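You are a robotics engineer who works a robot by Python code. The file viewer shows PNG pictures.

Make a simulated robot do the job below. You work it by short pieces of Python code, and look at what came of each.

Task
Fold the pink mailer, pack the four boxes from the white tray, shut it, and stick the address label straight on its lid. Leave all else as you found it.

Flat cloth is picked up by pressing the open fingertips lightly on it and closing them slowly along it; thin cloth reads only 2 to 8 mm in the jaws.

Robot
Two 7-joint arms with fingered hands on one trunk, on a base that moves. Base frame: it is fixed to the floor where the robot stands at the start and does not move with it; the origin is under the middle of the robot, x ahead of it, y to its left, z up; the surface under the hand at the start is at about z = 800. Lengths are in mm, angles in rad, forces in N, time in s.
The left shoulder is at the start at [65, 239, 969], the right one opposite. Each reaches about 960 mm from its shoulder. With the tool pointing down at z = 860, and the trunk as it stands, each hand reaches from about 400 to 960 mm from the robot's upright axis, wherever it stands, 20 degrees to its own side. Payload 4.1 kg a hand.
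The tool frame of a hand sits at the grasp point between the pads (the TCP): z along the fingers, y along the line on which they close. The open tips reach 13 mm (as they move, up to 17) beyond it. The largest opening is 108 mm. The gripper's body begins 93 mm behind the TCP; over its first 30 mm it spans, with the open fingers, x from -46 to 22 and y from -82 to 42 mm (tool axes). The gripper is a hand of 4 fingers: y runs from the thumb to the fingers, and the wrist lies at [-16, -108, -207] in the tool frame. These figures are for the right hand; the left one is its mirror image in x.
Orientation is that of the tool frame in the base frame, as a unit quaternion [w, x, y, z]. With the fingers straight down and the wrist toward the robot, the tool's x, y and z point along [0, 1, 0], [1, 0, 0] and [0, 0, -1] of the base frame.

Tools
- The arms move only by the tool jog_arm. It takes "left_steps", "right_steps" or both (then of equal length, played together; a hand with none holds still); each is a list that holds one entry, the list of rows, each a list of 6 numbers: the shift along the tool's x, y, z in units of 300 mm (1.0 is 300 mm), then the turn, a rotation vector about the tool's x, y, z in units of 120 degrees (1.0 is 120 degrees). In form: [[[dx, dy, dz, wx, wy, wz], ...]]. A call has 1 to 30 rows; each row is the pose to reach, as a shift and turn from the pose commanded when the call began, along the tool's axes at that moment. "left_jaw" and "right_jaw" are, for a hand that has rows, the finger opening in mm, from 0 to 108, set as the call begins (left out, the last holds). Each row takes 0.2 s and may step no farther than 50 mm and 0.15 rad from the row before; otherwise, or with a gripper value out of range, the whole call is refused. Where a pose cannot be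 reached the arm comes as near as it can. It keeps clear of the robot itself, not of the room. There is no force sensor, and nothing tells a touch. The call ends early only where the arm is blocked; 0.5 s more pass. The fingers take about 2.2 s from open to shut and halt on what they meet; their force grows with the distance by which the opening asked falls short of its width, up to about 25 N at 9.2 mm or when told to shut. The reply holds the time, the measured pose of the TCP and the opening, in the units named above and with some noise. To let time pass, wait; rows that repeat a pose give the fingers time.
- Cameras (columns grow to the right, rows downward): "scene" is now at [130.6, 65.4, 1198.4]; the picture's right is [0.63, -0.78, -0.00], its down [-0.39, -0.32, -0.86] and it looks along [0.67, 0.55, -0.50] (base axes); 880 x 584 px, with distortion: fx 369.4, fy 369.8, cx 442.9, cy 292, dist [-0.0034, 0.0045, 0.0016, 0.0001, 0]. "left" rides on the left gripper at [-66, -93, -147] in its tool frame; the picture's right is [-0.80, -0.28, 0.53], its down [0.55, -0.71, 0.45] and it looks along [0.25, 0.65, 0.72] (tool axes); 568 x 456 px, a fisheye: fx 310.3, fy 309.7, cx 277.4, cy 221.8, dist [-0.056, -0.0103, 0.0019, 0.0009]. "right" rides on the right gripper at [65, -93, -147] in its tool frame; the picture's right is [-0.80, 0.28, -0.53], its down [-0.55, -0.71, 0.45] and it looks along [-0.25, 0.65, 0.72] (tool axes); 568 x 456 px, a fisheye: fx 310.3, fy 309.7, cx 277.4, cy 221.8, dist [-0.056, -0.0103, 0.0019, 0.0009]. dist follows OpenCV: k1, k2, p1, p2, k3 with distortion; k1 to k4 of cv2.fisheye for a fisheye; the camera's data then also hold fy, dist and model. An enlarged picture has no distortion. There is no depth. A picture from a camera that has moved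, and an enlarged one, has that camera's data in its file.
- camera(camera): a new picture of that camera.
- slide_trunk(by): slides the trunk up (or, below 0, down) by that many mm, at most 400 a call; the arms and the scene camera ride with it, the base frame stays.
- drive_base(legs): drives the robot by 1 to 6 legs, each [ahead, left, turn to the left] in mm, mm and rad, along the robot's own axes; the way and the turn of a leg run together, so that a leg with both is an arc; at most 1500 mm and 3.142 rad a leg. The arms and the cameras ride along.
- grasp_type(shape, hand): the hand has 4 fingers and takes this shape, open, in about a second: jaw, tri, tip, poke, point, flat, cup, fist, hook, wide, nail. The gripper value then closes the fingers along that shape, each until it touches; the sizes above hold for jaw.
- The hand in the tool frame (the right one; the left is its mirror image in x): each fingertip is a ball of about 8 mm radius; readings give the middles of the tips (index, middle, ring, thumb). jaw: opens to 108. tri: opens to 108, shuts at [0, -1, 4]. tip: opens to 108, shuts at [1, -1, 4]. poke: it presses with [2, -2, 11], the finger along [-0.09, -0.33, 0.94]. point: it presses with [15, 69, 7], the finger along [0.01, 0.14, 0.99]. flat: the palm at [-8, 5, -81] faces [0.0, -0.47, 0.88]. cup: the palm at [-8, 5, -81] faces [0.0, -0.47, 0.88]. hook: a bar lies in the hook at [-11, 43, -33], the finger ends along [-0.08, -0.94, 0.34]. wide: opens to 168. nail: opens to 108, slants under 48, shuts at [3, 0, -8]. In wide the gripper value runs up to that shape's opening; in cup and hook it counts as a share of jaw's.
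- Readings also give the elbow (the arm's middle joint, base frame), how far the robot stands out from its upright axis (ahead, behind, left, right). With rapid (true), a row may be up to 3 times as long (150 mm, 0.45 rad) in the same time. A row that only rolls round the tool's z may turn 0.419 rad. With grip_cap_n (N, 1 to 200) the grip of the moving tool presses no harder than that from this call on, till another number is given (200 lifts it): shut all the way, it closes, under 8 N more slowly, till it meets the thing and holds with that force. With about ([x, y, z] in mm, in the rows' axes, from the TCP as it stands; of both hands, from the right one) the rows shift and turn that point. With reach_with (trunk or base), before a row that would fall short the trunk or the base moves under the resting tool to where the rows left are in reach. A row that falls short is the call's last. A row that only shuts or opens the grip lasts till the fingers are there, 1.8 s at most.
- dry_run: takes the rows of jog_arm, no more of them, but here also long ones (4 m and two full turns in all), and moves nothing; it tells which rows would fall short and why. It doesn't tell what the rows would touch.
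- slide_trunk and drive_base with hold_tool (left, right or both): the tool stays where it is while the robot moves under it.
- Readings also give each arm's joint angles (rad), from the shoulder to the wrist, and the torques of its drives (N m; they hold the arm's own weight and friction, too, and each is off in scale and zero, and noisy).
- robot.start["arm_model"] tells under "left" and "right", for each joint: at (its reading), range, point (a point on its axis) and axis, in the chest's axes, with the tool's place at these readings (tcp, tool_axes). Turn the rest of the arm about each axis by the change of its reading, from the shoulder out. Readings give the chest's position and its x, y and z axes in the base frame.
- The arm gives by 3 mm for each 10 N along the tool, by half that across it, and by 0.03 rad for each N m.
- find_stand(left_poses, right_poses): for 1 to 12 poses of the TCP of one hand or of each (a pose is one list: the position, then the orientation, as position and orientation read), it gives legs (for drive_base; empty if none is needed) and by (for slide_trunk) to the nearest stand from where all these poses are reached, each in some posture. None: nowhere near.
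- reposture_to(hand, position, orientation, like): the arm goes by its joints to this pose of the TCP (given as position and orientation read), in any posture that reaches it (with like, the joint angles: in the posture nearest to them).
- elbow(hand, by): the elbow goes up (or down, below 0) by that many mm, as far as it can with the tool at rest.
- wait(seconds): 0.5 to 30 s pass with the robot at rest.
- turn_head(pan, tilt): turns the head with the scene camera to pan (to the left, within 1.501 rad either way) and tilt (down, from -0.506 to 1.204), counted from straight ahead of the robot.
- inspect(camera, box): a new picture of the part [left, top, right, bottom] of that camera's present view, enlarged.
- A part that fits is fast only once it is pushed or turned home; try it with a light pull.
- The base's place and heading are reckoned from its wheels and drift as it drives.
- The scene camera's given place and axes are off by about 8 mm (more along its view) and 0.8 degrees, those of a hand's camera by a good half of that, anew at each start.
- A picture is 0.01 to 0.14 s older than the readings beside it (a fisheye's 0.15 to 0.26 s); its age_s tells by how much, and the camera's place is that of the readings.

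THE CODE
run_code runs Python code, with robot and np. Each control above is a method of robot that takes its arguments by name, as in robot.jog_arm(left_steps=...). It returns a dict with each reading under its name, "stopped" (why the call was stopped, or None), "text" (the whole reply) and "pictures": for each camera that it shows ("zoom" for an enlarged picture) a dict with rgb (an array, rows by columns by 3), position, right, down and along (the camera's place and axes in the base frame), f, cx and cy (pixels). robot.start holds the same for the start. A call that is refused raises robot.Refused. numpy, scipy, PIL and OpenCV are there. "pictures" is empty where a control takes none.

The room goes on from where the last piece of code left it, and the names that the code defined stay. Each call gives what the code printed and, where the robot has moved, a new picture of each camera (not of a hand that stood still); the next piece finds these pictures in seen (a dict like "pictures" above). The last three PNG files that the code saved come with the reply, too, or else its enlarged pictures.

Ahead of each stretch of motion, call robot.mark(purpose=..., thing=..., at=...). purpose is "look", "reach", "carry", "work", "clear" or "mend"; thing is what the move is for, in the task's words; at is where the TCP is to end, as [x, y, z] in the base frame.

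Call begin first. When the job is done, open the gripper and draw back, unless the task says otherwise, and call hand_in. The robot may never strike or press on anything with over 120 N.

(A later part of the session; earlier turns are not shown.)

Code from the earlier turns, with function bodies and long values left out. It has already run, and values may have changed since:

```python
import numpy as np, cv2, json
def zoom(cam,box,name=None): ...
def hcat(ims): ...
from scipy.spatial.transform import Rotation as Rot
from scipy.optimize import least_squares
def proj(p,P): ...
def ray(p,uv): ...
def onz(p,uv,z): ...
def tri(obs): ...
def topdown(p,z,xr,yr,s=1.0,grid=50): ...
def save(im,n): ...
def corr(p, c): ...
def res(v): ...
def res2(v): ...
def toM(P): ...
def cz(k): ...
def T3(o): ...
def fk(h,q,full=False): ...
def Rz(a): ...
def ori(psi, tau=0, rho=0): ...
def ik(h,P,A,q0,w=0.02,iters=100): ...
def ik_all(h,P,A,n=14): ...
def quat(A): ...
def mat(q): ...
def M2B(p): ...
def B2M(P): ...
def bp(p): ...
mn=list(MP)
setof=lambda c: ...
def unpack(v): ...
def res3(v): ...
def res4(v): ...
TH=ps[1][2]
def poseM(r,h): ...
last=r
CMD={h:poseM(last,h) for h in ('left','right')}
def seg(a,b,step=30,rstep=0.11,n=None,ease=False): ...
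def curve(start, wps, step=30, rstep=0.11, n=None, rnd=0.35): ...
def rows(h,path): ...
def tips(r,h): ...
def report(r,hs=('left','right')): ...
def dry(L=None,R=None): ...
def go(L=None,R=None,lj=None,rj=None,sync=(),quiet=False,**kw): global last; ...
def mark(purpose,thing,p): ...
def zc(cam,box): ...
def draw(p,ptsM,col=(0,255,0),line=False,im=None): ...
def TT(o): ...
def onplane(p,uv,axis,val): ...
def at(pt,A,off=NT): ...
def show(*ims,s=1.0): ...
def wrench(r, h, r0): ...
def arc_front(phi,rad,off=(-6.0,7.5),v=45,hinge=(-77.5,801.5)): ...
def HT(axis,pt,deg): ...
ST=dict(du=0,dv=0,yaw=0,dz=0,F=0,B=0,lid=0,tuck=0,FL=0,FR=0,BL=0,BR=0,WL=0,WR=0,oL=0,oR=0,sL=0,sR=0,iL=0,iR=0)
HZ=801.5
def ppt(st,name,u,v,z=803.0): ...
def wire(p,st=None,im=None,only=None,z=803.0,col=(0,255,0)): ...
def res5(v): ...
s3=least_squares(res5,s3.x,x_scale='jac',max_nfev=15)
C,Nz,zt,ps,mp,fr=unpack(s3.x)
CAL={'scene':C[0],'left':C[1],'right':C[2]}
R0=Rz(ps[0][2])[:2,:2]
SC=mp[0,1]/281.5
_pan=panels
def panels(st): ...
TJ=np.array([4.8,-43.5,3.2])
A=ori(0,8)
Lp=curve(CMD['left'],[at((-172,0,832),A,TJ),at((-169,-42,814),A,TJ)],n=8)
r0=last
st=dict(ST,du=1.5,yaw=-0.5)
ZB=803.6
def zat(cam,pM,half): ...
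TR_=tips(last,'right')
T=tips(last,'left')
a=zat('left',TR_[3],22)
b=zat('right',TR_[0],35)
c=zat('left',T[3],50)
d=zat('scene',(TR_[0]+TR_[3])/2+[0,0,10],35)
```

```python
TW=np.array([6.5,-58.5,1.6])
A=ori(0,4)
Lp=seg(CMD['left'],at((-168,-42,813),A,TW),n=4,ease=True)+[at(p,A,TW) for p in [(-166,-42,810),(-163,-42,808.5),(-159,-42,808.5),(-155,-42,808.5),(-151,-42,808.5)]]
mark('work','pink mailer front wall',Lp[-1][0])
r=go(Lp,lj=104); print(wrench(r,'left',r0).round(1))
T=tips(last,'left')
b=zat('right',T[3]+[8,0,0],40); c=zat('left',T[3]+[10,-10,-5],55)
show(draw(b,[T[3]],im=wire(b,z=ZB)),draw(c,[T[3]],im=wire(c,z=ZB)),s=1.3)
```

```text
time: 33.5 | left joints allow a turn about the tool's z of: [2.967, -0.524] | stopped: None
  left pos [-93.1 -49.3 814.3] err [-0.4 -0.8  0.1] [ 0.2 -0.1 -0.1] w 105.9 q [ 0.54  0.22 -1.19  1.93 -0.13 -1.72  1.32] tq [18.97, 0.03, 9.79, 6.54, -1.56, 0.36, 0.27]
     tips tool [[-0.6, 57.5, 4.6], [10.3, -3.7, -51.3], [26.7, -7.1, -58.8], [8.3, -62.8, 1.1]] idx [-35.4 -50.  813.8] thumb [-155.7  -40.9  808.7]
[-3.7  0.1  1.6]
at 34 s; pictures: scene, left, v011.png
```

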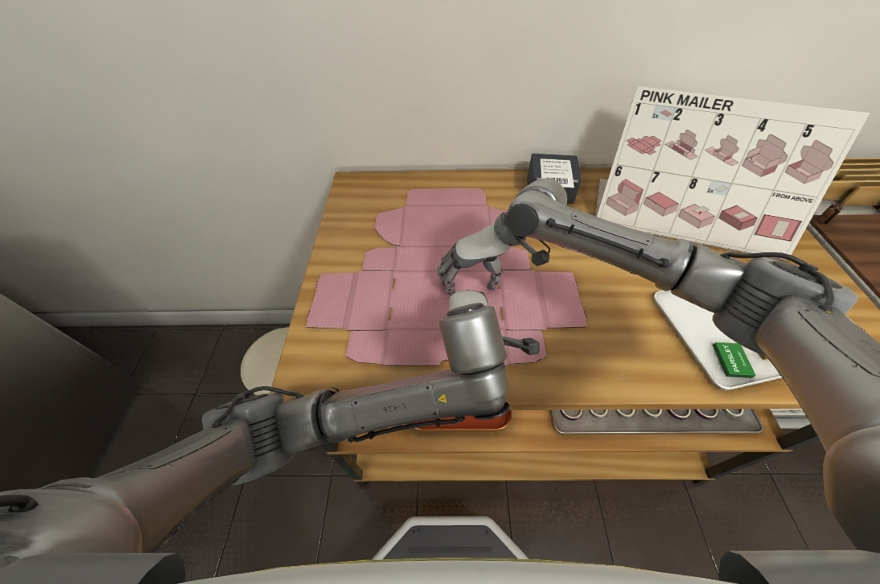

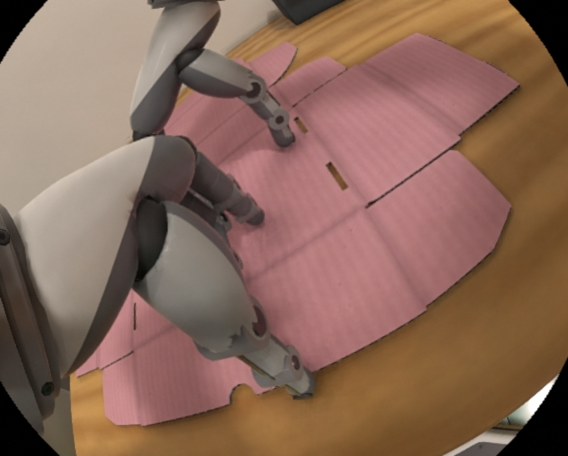

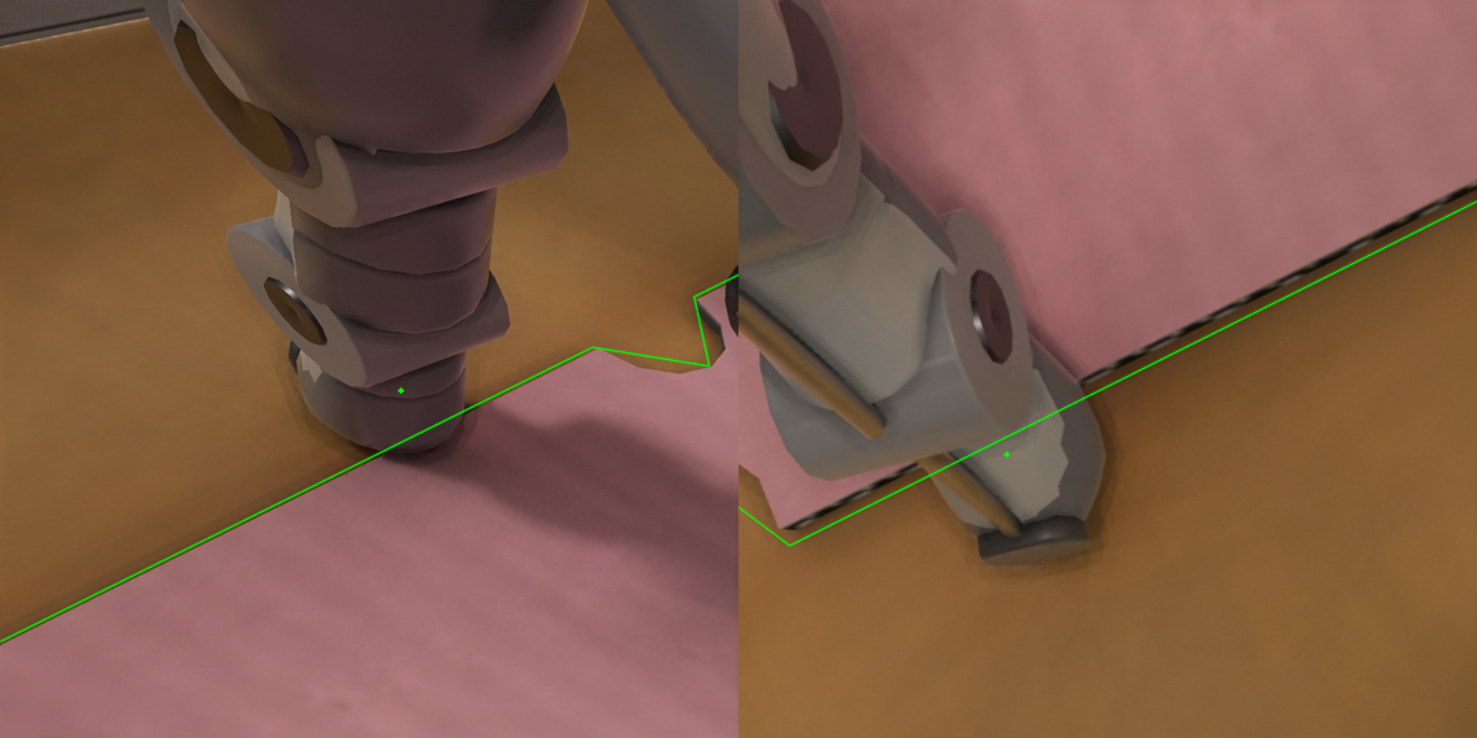

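```python
Lp=[at((-147,-42,808.3),ori(0,5),TW)]+[at((-146,-42,z),ori(0,t),TW) for z,t in [(808.6,9),(809.3,14),(810.3,19),(811.5,24),(813,29)]]
dry(Lp)
mark('work','pink mailer front wall',Lp[-1][0])
r=go(Lp); print(wrench(r,'left',r0).round(1)); report(r,['right'])
T=tips(last,'left')
b=zat('right',T[3]+[8,0,0],40); c=zat('left',T[3]+[10,-30,-5],75)
show(draw(b,[T[3]],im=wire(b,z=ZB)),draw(c,[T[3]],im=wire(c,z=ZB)),s=1.3)
```

```text
every row is in reach
left fingertips at the last pose, as now bent (base frame): [[514.0, 427.0, 867.0], [436.0, 402.0, 885.0], [423.0, 415.0, 890.0], [413.0, 389.0, 811.0]]
time: 35.2 | left joints allow a turn about the tool's z of: [2.618, -0.873] | stopped: None
  left pos [-95.  -49.3 842.6] err [ 0.6 -0.8 -0.2] [ 0.1 -0.   0.2] w 105.9 q [ 0.52  0.27 -1.41  1.91 -0.61 -1.66  1.5 ] tq [16.44, -1.35, 7.93, 7.56, -1.19, 0.11, 0.39]
     tips tool [[-0.6, 57.5, 4.6], [10.3, -3.7, -51.3], [26.7, -7.1, -58.8], [7.0, -55.8, 4.0]] idx [-42.5 -49.8 866.5] thumb [-141.8  -42.4  812. ]
[ 0.4 -0.3  0.7]
time: 35.2 | left joints allow a turn about the tool's z of: [2.618, -0.873] | stopped: None
  right pos [ 23.  -54.2 814.6] err [1.  0.8 8.1] [-0.6 -0.2 -0.2] w 66.9 q [ 0.89  0.64 -1.02  1.62  1.45 -1.02 -0.64] tq [12.05, 7.87, 4.0, 2.16, -0.35, -0.39, 0.06]
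     tips tool [[8.0, 40.7, 4.4], [-10.0, 41.2, 4.0], [-26.5, 44.0, -0.5], [-3.7, -41.4, 2.3]] idx [ 15.2 -13.4 810.5] thumb [ 26.6 -95.6 812. ]
at 35 s; pictures: scene, left, v012.png
```

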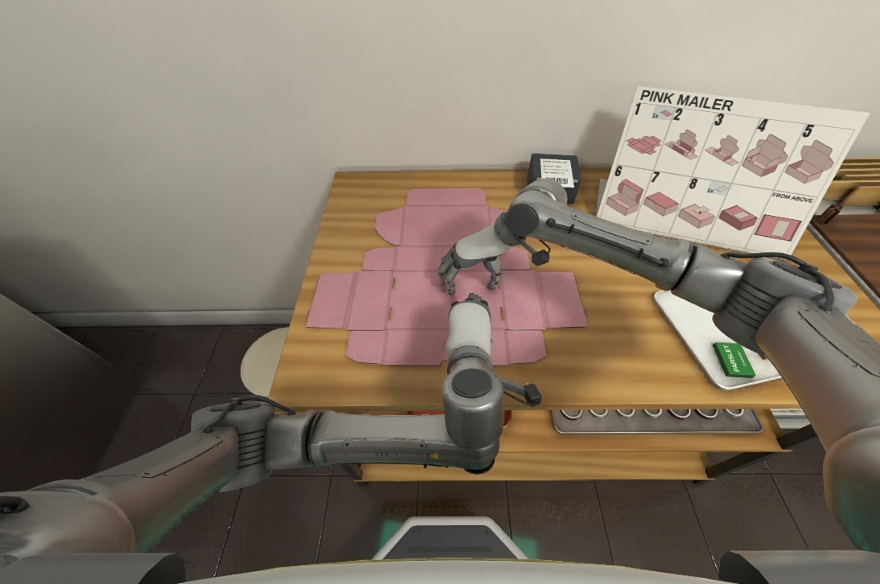

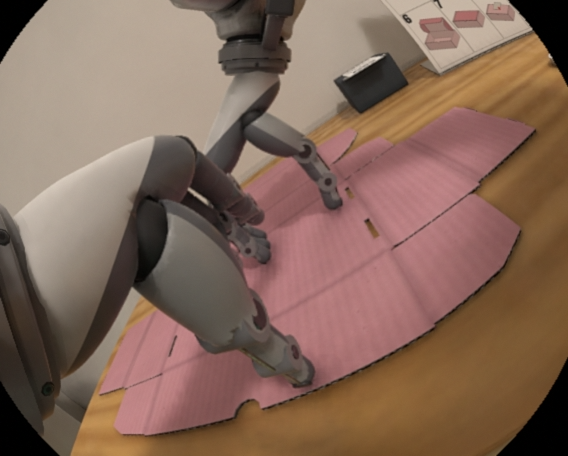

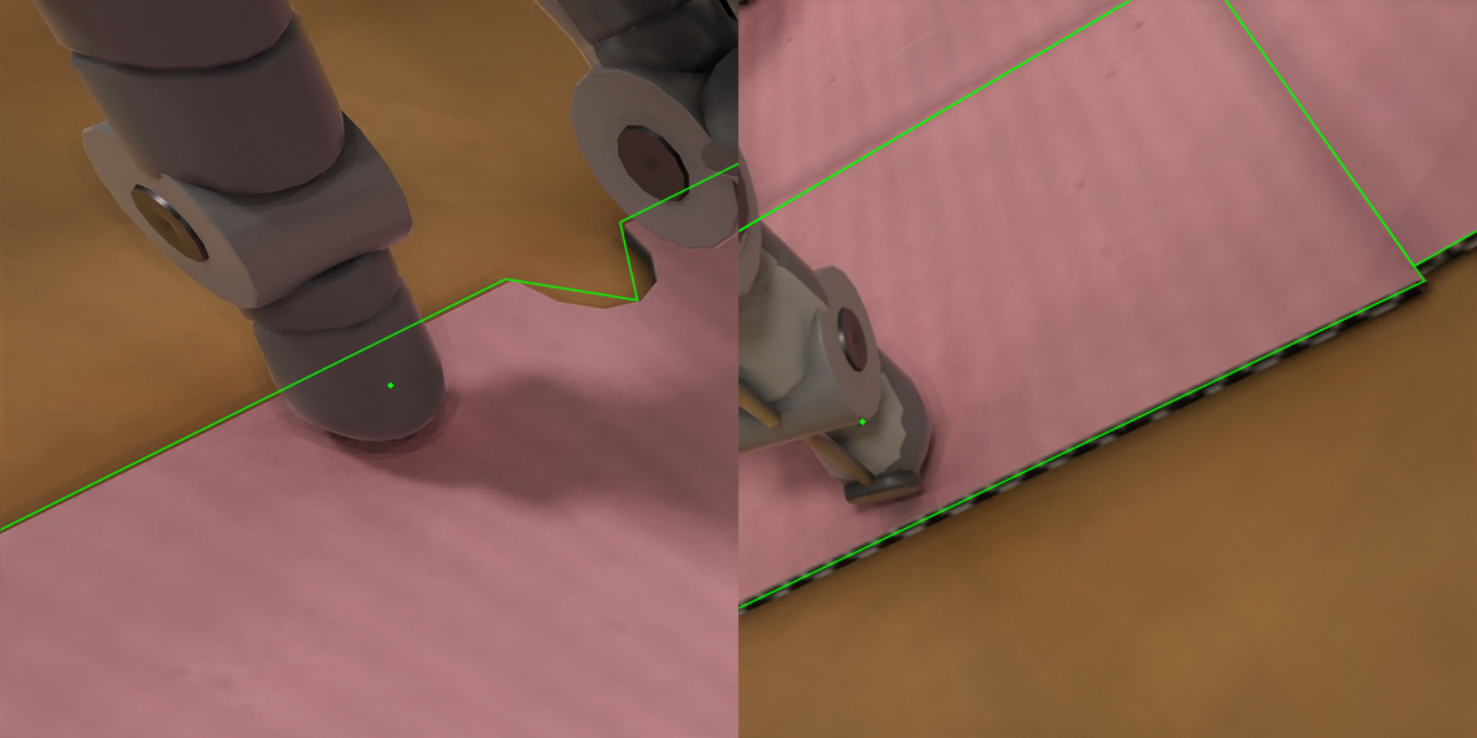

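```python
A=ori(0,5)
Lp=curve(CMD['left'],[at((-152,-42,817),ori(0,22),TW),at((-167,-42,815),ori(0,7),TW),at((-166,-42,810),A,TW)],n=6)+[at((-165.5,-42,806.5),A,TW),at((-165,-42,804),A,TW)]
mark('mend','pink mailer front wall',Lp[-1][0])
r0=last
r=go(Lp); print(wrench(r,'left',r0).round(1))
T=tips(last,'left')
b=zat('right',T[3]+[8,0,0],40); c=zat('left',T[3]+[5,-10,-5],45)
show(draw(b,[T[3]],im=wire(b,z=ZB)),draw(c,[T[3]],im=wire(c,z=ZB)),s=1.3)
```

```text
time: 37.2 | left joints allow a turn about the tool's z of: [2.967, -0.524] | stopped: None
  left pos [-106.4  -49.   812.9] err [ 0.5 -0.5  2.2] [ 0.   0.7 -0.1] w 102.6 q [ 0.52  0.22 -1.21  1.96 -0.16 -1.74  1.33] tq [13.25, -0.17, 5.29, 4.3, -0.29, -0.05, 0.06]
     tips tool [[-0.6, 57.5, 4.6], [10.3, -3.7, -51.3], [26.7, -7.1, -58.8], [6.4, -59.8, 1.8]] idx [-48.7 -49.7 812.7] thumb [-165.9  -42.5  806.6]
[-2.  -0.   8.1]
at 37 s; pictures: scene, left, v013.png
```

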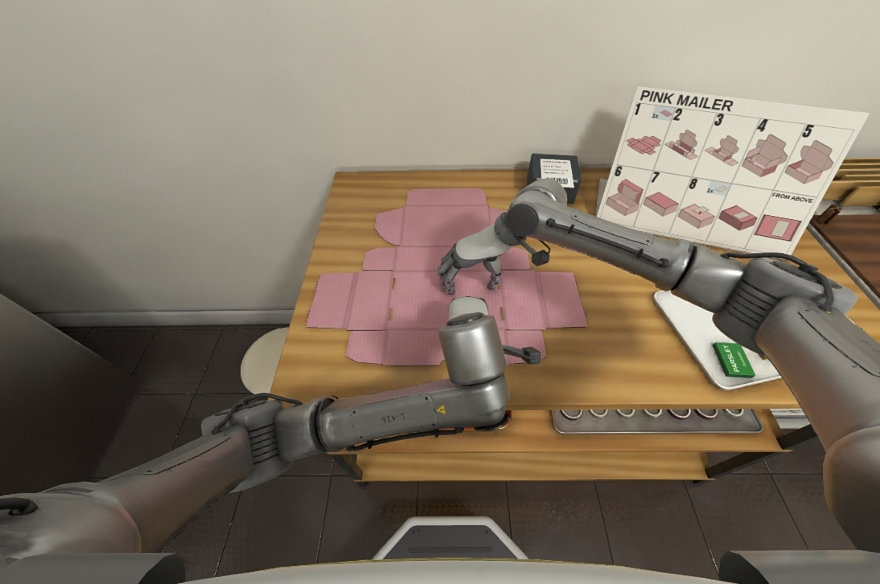

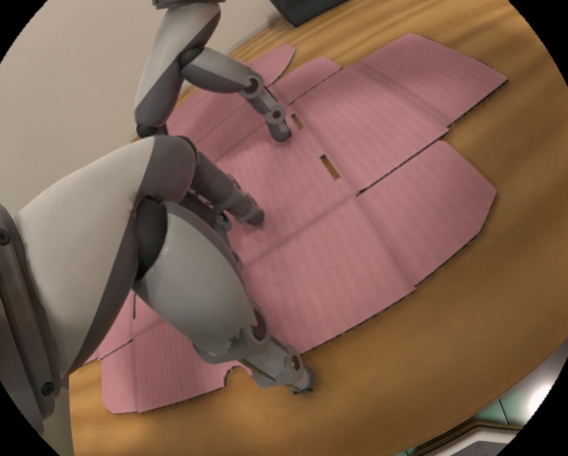

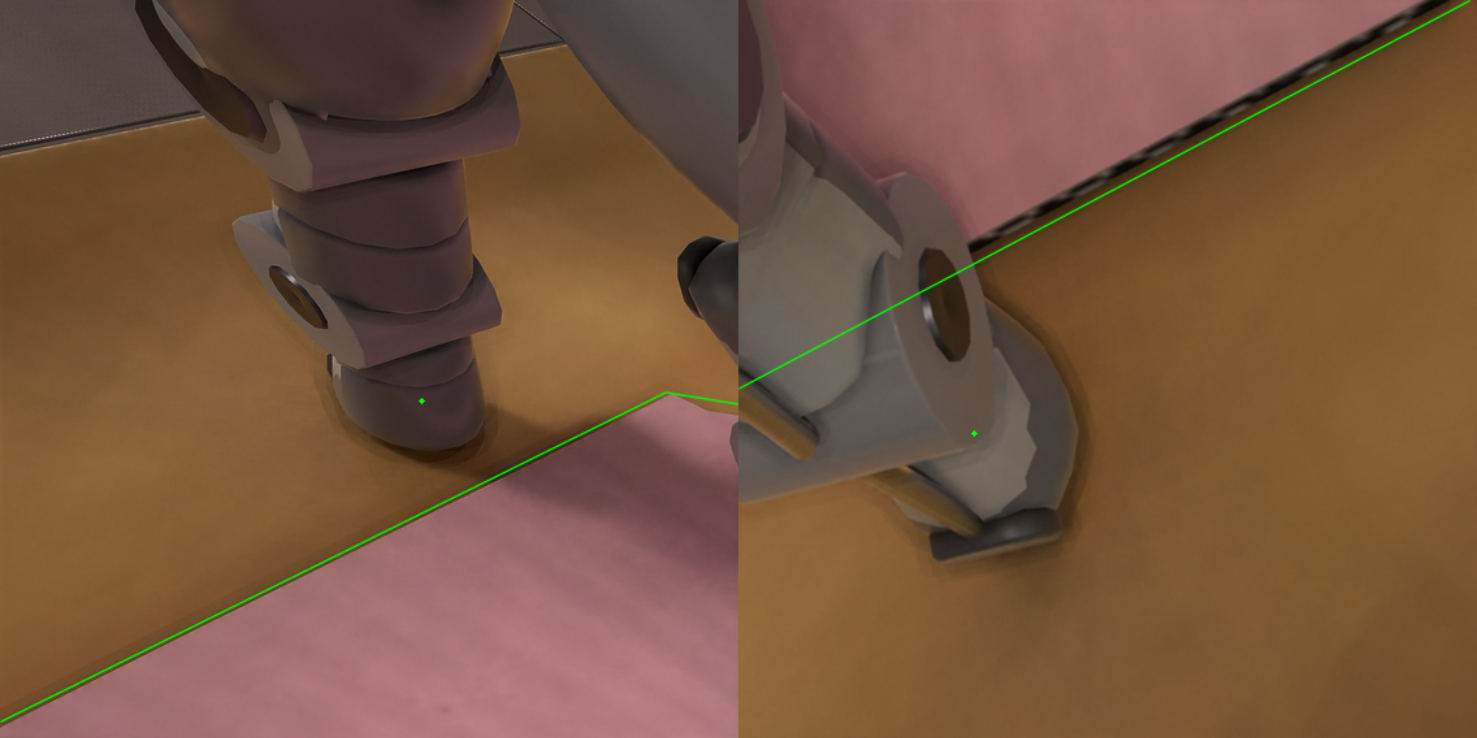

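```python
Lp=[at((u,-42,805.0),A,TW) for u in (-160,-154,-148,-143,-140)]+[at((-140,-42,z),ori(0,t),TW) for z,t in [(805.6,9),(806.5,14),(807.8,19),(809.3,24),(811,30)]]
mark('work','pink mailer front wall',Lp[-1][0])
r=go(Lp); print(wrench(r,'left',r0).round(1)); report(r,['right'])
T=tips(last,'left')
b=zat('right',T[3]+[8,0,0],40); c=zat('left',T[3]+[10,-30,-5],75)
show(draw(b,[T[3]],im=wire(b,z=ZB)),draw(c,[T[3]],im=wire(c,z=ZB)),s=1.3)
```

```text
time: 39.7 | left joints allow a turn about the tool's z of: [2.618, -0.873] | stopped: None
  left pos [-92.8 -49.3 841.3] err [-2.7 -0.8 -0.3] [0.2 0.7 0.1] w 101.9 q [ 0.52  0.27 -1.4   1.91 -0.62 -1.64  1.49] tq [18.0, -0.45, 10.83, 5.02, -1.63, 0.28, 0.4]
     tips tool [[-0.6, 57.5, 4.6], [10.3, -3.7, -51.3], [26.7, -7.1, -58.8], [7.9, -63.7, 0.9]] idx [-40.4 -49.9 865.4] thumb [-147.9  -41.5  809.3]
[-10.    0.9   1.4]
time: 39.7 | left joints allow a turn about the tool's z of: [2.618, -0.873] | stopped: None
  right pos [ 22.9 -54.1 814.6] err [0.9 0.9 8.1] [-0.6 -0.2 -0.2] w 67.0 q [ 0.89  0.64 -1.02  1.62  1.45 -1.02 -0.64] tq [11.44, 7.05, 3.26, 2.48, -0.16, -0.62, 0.02]
     tips tool [[8.0, 40.7, 4.4], [-10.2, 41.9, 4.1], [-26.5, 44.0, -0.5], [-3.7, -41.4, 2.3]] idx [ 15.1 -13.4 810.5] thumb [ 26.5 -95.5 812. ]
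at 40 s; pictures: scene, left, v014.png
```

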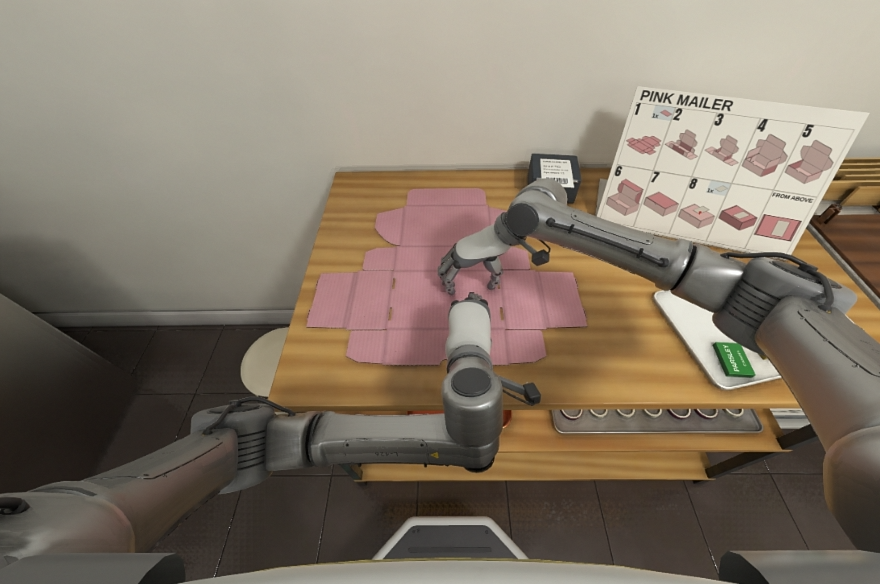

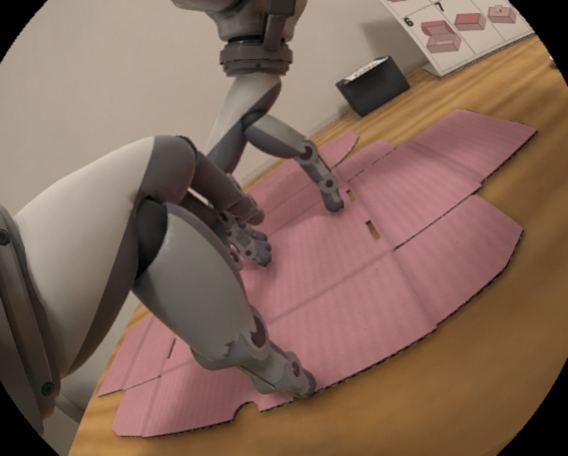

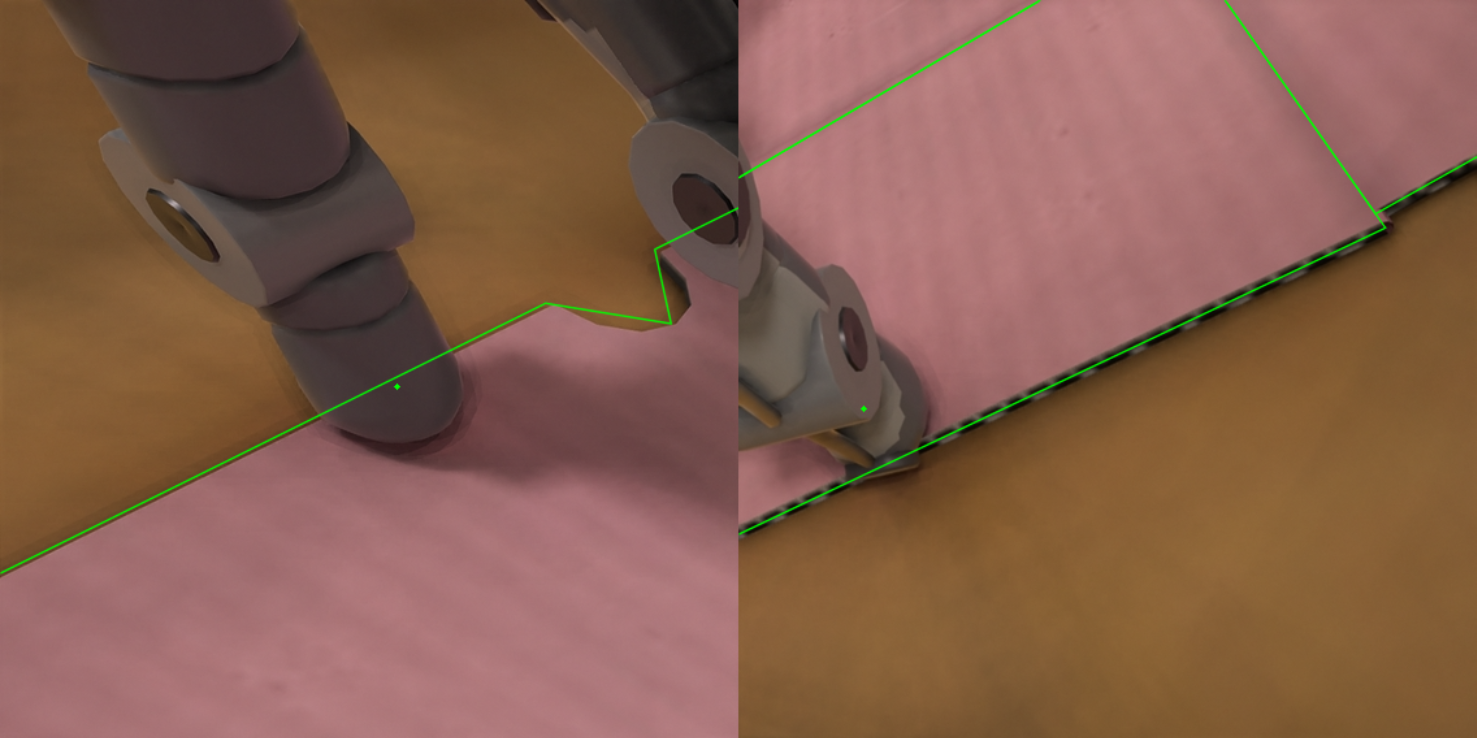

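```python
Lp=[at((-140,-42,z),ori(0,t),TW) for z,t in [(812.5,32),(814.5,34),(817,36),(820,38),(823,40)]]
mark('work','pink mailer front wall',Lp[-1][0])
r=go(Lp); print(wrench(r,'left',r0).round(1))
T=tips(last,'left')
b=zat('right',T[3]+[8,0,0],40); c=zat('left',T[3]+[10,-30,-5],75)
show(draw(b,[T[3]],im=wire(b,z=ZB)),draw(c,[T[3]],im=wire(c,z=ZB)),s=1.3)
```

```text
time: 41.1 | left joints allow a turn about the tool's z of: [2.967, -0.873] | stopped: None
  left pos [-97.9 -49.4 861.2] err [-1.7 -0.9 -0.6] [-0.1  0.7 -0.1] w 101.9 q [ 0.52  0.28 -1.46  1.88 -0.81 -1.65  1.55] tq [18.73, -1.86, 10.19, 6.47, -2.04, 0.56, 0.76]
     tips tool [[-0.6, 57.5, 4.6], [10.3, -3.7, -51.3], [26.7, -7.1, -58.8], [8.0, -65.6, 0.5]] idx [-50.5 -50.  894.1] thumb [-148.3  -41.4  819.2]
[-8.   2.6 -2.4]
at 41 s; pictures: scene, left, v015.png
```

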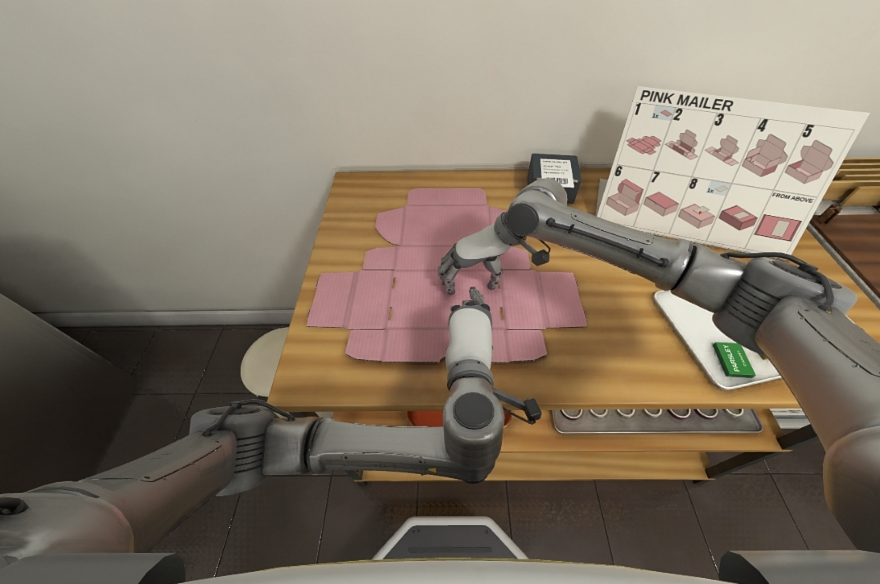

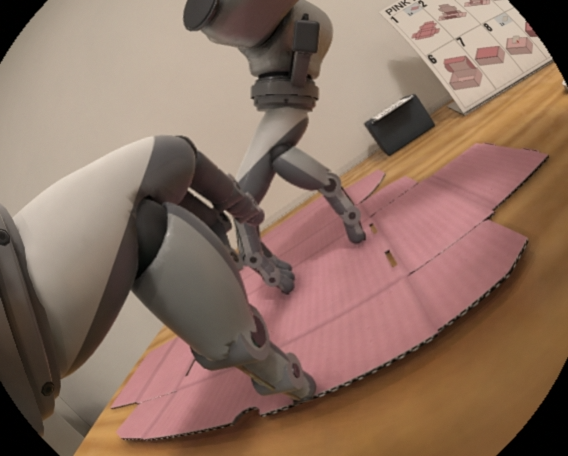

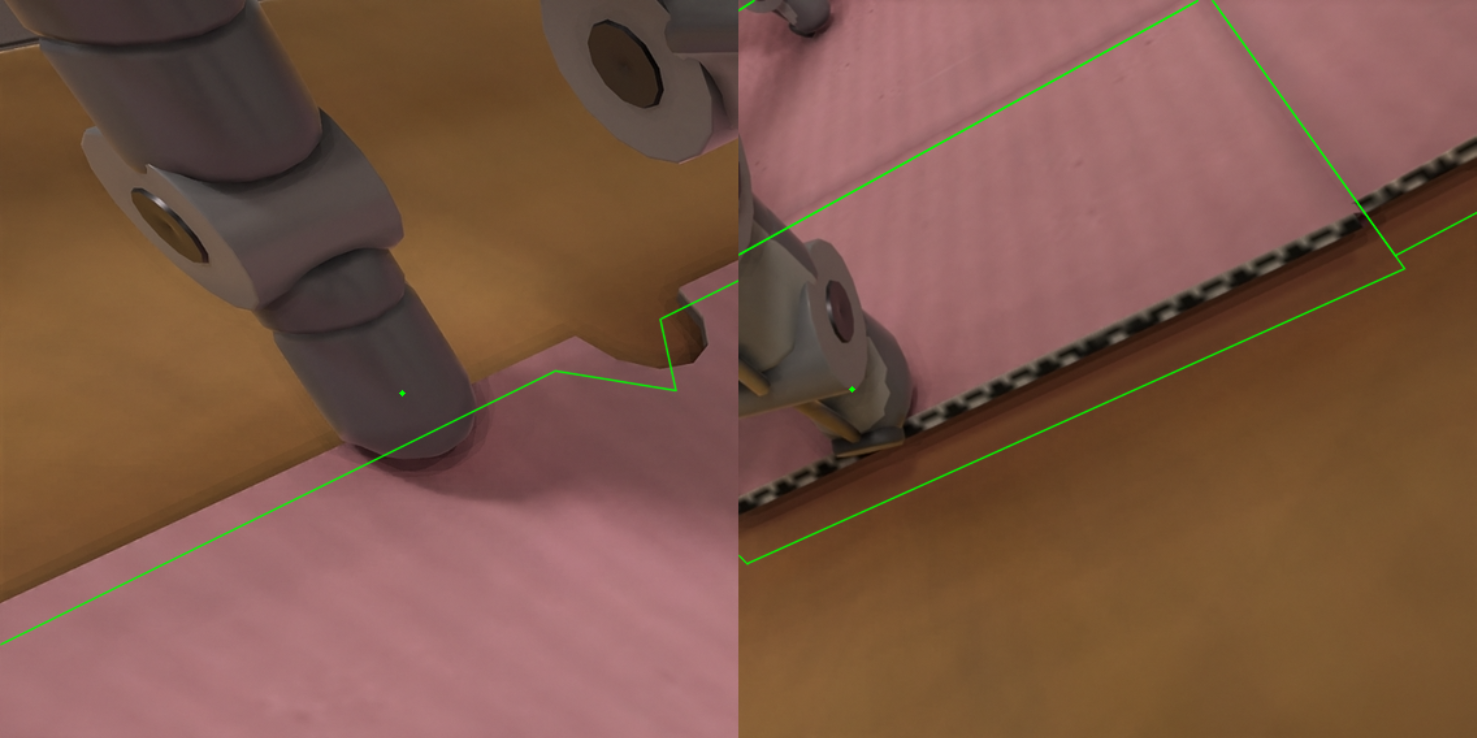

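```python
def nail_cmd(phi,tau,L=76.0,Fa=10,Fn=2,s0=-4,cf=0.7,ca=0.45):
    # (inward, up) of the commanded thumb centre from the hinge, nail on the panel's end face
    p,t=np.radians([phi,tau]); ax=np.array([np.cos(p),-np.sin(p)]); nr=np.array([np.sin(p),np.cos(p)]); y=np.array([np.cos(t),np.sin(t)])
    s=np.radians(tau+s0-45); tip=8.8*np.array([np.sin(s),-np.cos(s)])
    F=Fa*ax+Fn*nr
    return -L*ax-tip+cf*(F@y)*y+ca*F
print(nail_cmd(7,40,Fa=9)+[-74.5,801.3])
Lp=[]
for ph,t in [(11,39),(17,37),(24,35),(32,32),(40,29),(48,27),(55,25)]:
    c=nail_cmd(ph,t)+[-74.5,801.3]; Lp.append(at((c[0],-42,c[1]),ori(0,t),TW))
print([ (p+A_@np.array([0,57.5,4.6])).round(0) for p,A_ in Lp])
mark('work','pink mailer front wall',Lp[-1][0])
r=go(Lp); print(wrench(r,'left',r0).round(1))
T=tips(last,'left')
b=zat('right',T[3]+[8,0,0],70); c=zat('left',T[3]+[10,-30,-5],90)
st=dict(ST,du=3,F=55)
show(draw(b,[T[3]],im=wire(b,st,z=803)),draw(c,[T[3]],im=wire(c,st,z=803)),s=1.3)
```

```text
[-140.35166205  823.07338993]
[array([-47., -48., 899.]), array([-42., -48., 902.]), array([-37., -48., 907.]), array([-28., -48., 910.]), array([-19., -48., 912.]), array([-11., -48., 915.]), array([ -2., -48., 916.])]
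time: 42.9 | left joints allow a turn about the tool's z of: [2.269, -0.698] | stopped: None
  left pos [-58.  -49.8 896.1] err [-1.5 -1.3  0.4] [ 0.  -0.1 -0.1] w 103.9 q [ 0.6   0.24 -1.25  1.97 -0.45 -1.7   1.34] tq [18.73, -1.32, 9.38, 5.64, -1.41, 0.51, 0.36]
     tips tool [[-0.1, 56.2, 4.9], [10.3, -3.7, -51.3], [26.7, -7.1, -58.8], [6.9, -59.3, 3.6]] idx [ -5.  -49.9 915.5] thumb [-110.1  -42.8  867.7]
[-7.5  1.5  1.5]
at 43 s; pictures: scene, left, v016.png
```

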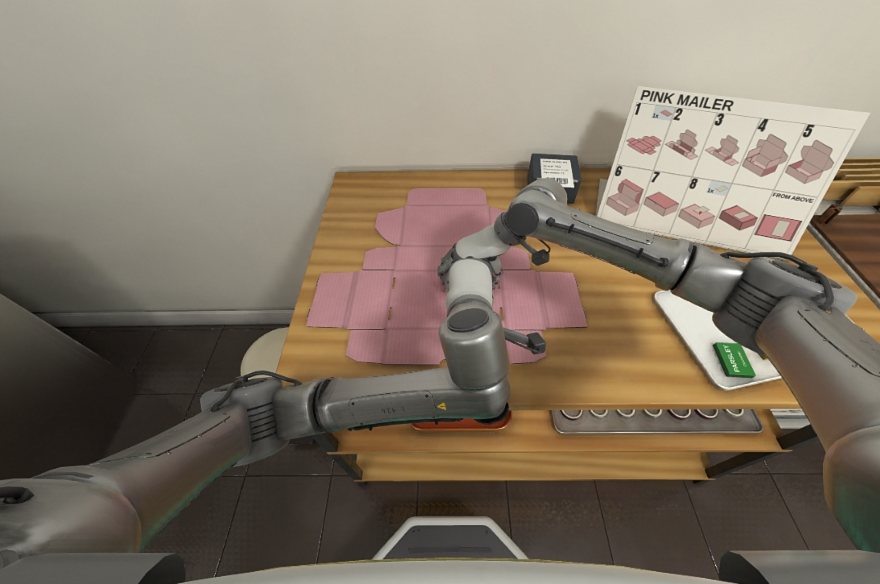

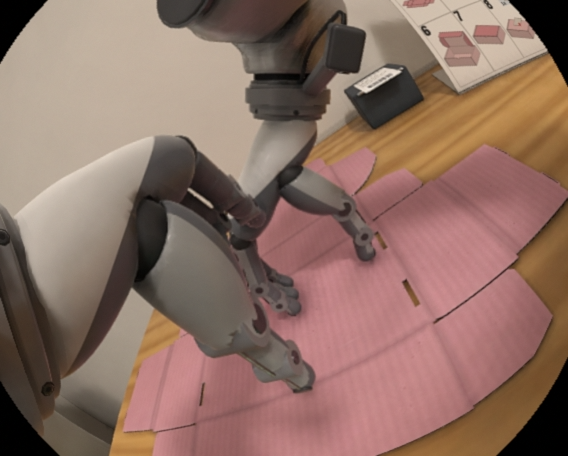

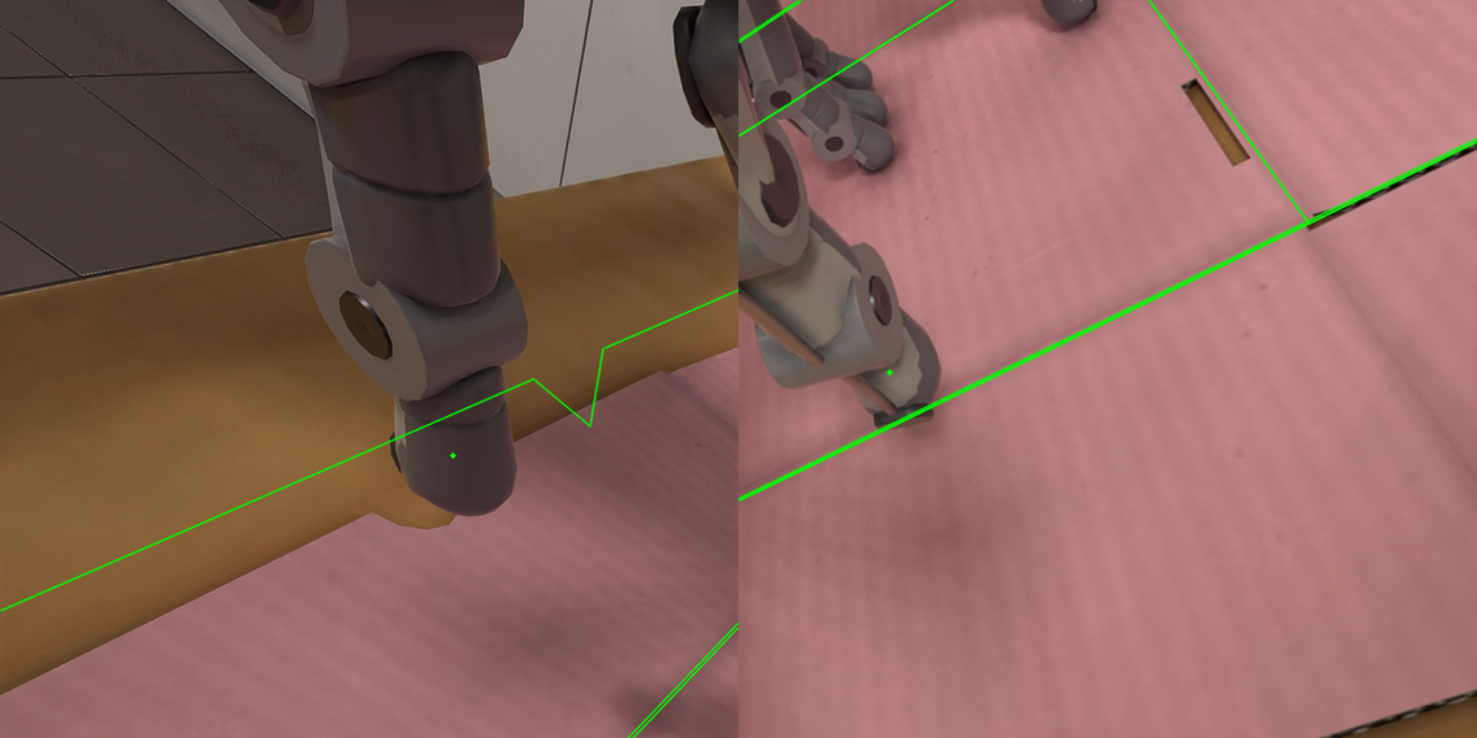

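```python
T66=np.array([4.2,-40.7,0.8])
Ae=ori(-80,12)
Lp=curve(CMD['left'],[((-90,-35,895),ori(0,22)),((-75,110,895),ori(-25,15)),((60,175,865),ori(-70,12)),at((104,203,816),Ae,T66)],step=32)
print(len(Lp)); dry(Lp)
Rp=seg(CMD['right'],((22,-55,804),ori(90,1)),n=3)
mark('reach','pink mailer back ear',Lp[-1][0])
r=go(Lp,Rp,lj=66); r0=last
T=tips(last,'left')
a=zc('scene',[295,180,600,380]); b=zat('right',T[3]+[0,0,0],40); c=zat('left',T[3]+[0,-20,-5],70)
ST.update(du=3)
show(wire(a,z=803),s=1.5); show(draw(b,[T[3]],im=wire(b,z=803)),draw(c,[T[3]],im=wire(c,z=803)),s=1.3)
```

```text
18
every row is in reach
left fingertips at the last pose, as now bent (base frame): [[593.0, 636.0, 832.0], [561.0, 699.0, 874.0], [573.0, 713.0, 881.0], [535.0, 733.0, 810.0]]
time: 47.0 | left joints allow a turn about the tool's z of: [0.873, -0.349] | right joints allow a turn about the tool's z of: [2.793, -2.618] | stopped: None
  left pos [105.5 164.1 824.2] err [-1.2  0.9 -1. ] [-0.3  0.1  0.1] w 65.4 q [ 1.04  0.81 -1.17  1.28  2.11 -0.82 -1.14] tq [31.77, 11.33, 13.48, 1.04, -0.13, 0.52, 0.28]
     tips tool [[-0.3, 40.1, 0.4], [8.7, -3.5, -51.1], [27.3, -8.1, -60.2], [3.6, -42.0, -0.1]] idx [112.1 125.4 832.3] thumb [101.9 205.2 815.4]
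  right pos [ 23.7 -52.5 815.1] err [ 1.7  2.5 11.1] [-0.6 -0.2 -0.3] w 67.2 q [ 0.89  0.64 -1.02  1.63  1.45 -1.02 -0.63] tq [10.34, 6.47, 2.18, 1.35, -0.33, -0.45, -0.11]
     tips tool [[7.9, 40.2, 4.2], [-9.9, 40.6, 4.1], [-26.5, 44.0, -0.5], [-5.0, -44.0, 1.8]] idx [ 16.  -12.2 811.2] thumb [ 28.5 -96.5 813. ]
at 47 s; pictures: scene, left, v017.png, v018.png
```

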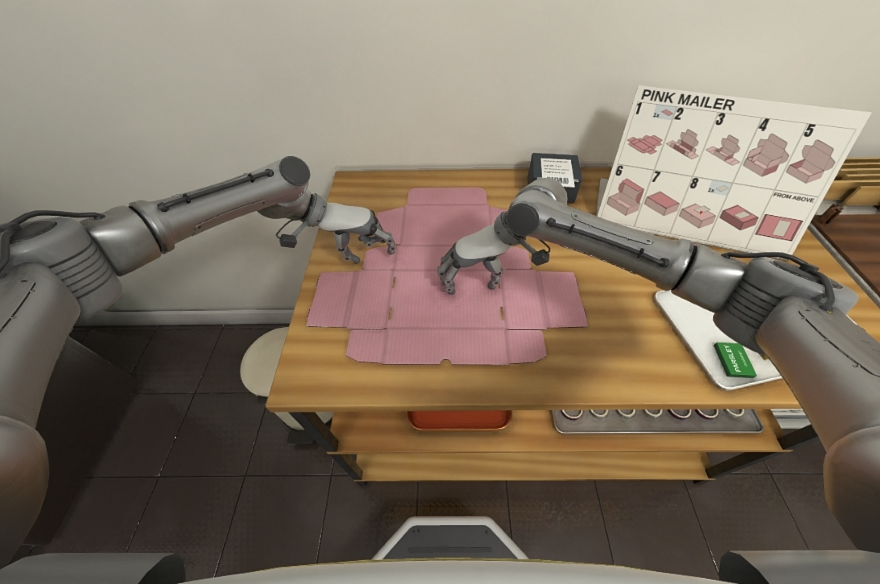

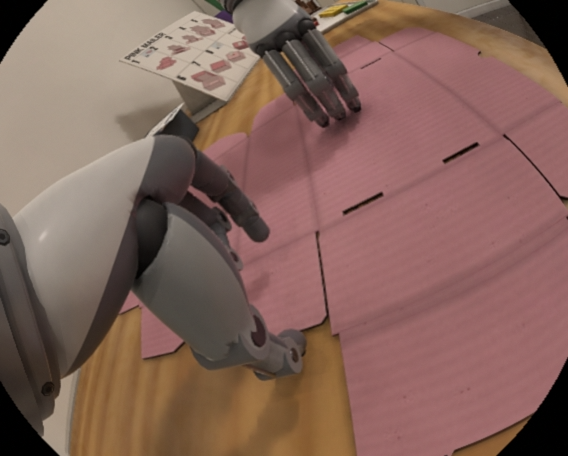

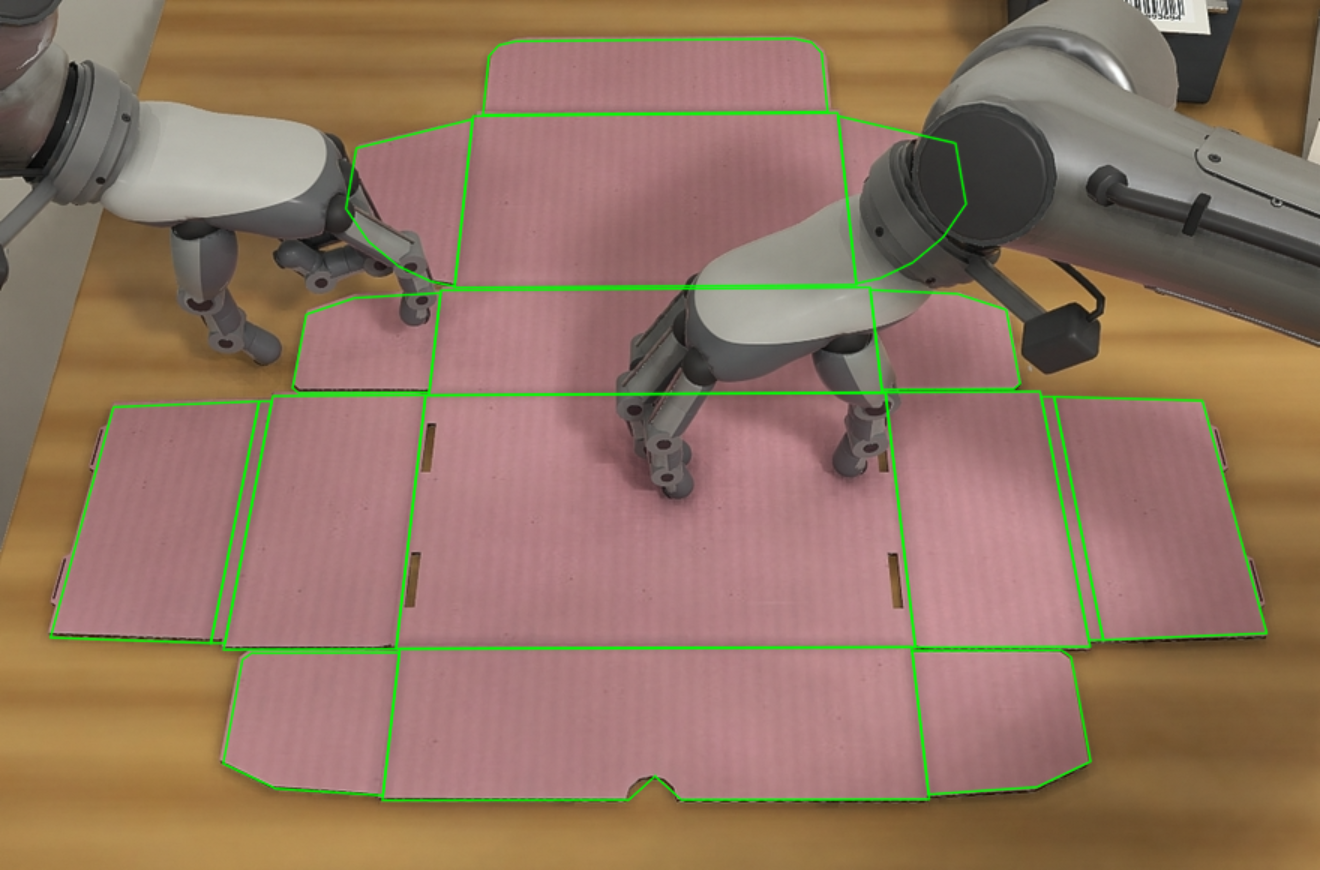

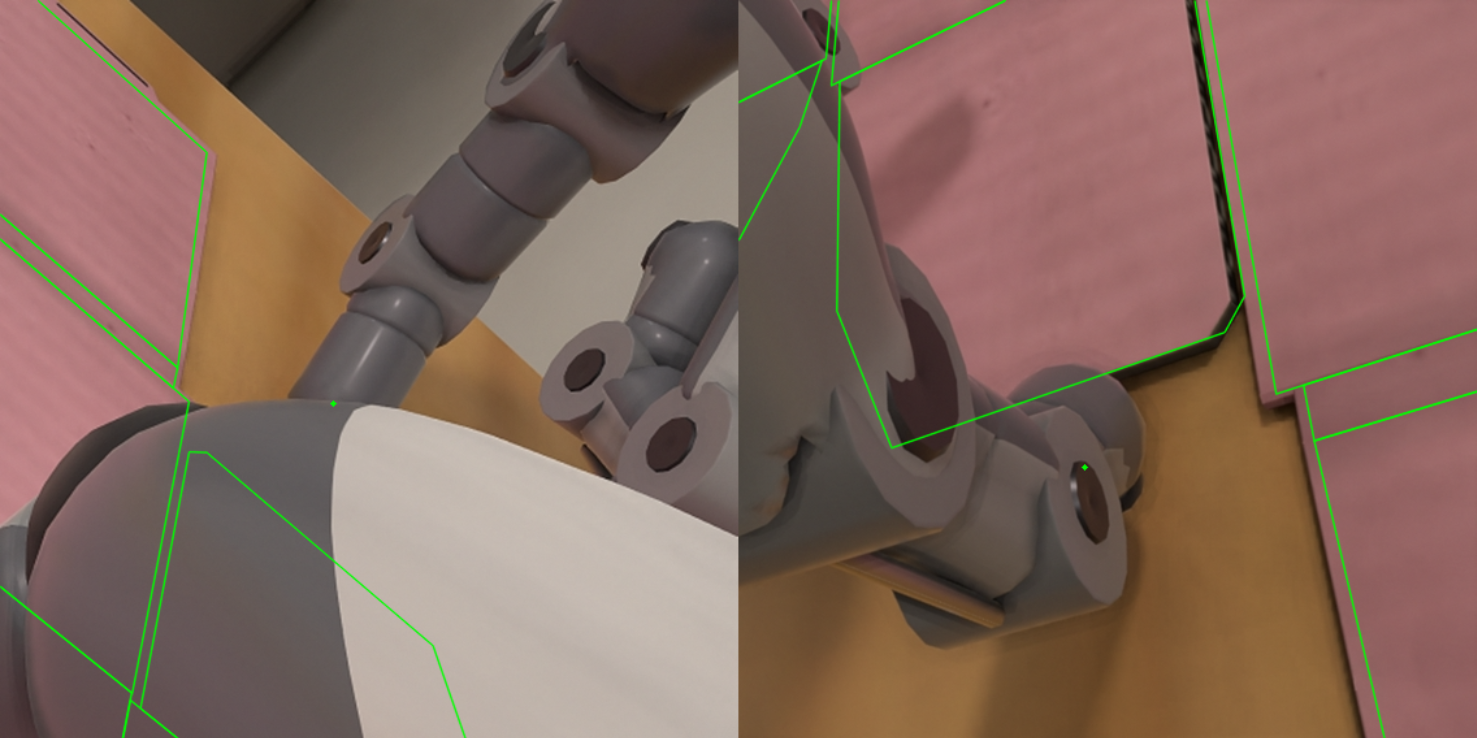

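```python
def nail_cmd(phi,tau,L=72.0,Fa=8,Fn=1,s0=33,cf=0.7,ca=(0.7,0.45)):
    p,t=np.radians([phi,tau]); ax=np.array([np.cos(p),-np.sin(p)]); nr=np.array([np.sin(p),np.cos(p)]); y=np.array([np.cos(t),np.sin(t)])
    s=np.radians(tau+s0-45); tip=8.8*np.array([np.sin(s),-np.cos(s)])
    F=Fa*ax+Fn*nr
    return -L*ax-tip+cf*(F@y)*y+np.array(ca)*F
T66=np.array([3.9,-41.2,0.3])
def earpt(ph,tau=12,**k):
    c=nail_cmd(ph,tau,**k); return at((105,116.3-c[0],801.3+c[1]),ori(-80,tau),T66)
Lp=[at(p,Ae,T66) for p in [(105,199,811),(105,195,807.3),(105,190,807.3),(105,184,807.3),(105,178.5,807.5)]]+[earpt(ph) for ph in (0,4,9,16,24,32,40)]
print([(p+A_@T66).round(1) for p,A_ in Lp])
mark('work','pink mailer back ear',Lp[-1][0])
r=go(Lp); print(wrench(r,'left',r0).round(1))
T=tips(last,'left')
a=zc('scene',[320,205,470,305]); c=zat('left',T[3]+[0,-20,-5],90)
st=dict(ST,BL=40)
show(wire(a,st,z=803),wire(c,st,z=803),s=1.15)
```

```text
[array([105., 199., 811.]), array([105. , 195. , 807.3]), array([105. , 190. , 807.3]), array([105. , 184. , 807.3]), array([105. , 178.5, 807.5]), array([105. , 177.2, 811.7]), array([105. , 177. , 816.5]), array([105. , 176.4, 822.4]), array([105. , 174.8, 830.5]), array([105. , 171.8, 839.4]), array([105. , 167.8, 847.7]), array([105. , 162.8, 855.2])]
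time: 49.8 | left joints allow a turn about the tool's z of: [1.047, -0.349] | stopped: None
  left pos [107.6 123.2 863.7] err [-0.6  0.7 -0.4] [-0.  -0.1 -0.1] w 65.3 q [ 1.12  0.82 -1.22  1.38  2.07 -0.77 -0.99] tq [31.87, 10.11, 14.83, 0.51, -0.2, 0.43, 0.24]
     tips tool [[-0.3, 40.1, 0.4], [8.7, -3.5, -51.1], [27.3, -8.1, -60.2], [3.4, -40.4, 0.4]] idx [114.   84.4 871.7] thumb [104.2 162.6 854.9]
[-0.1 -0.   0.1]
at 50 s; pictures: scene, left, v019.png
```

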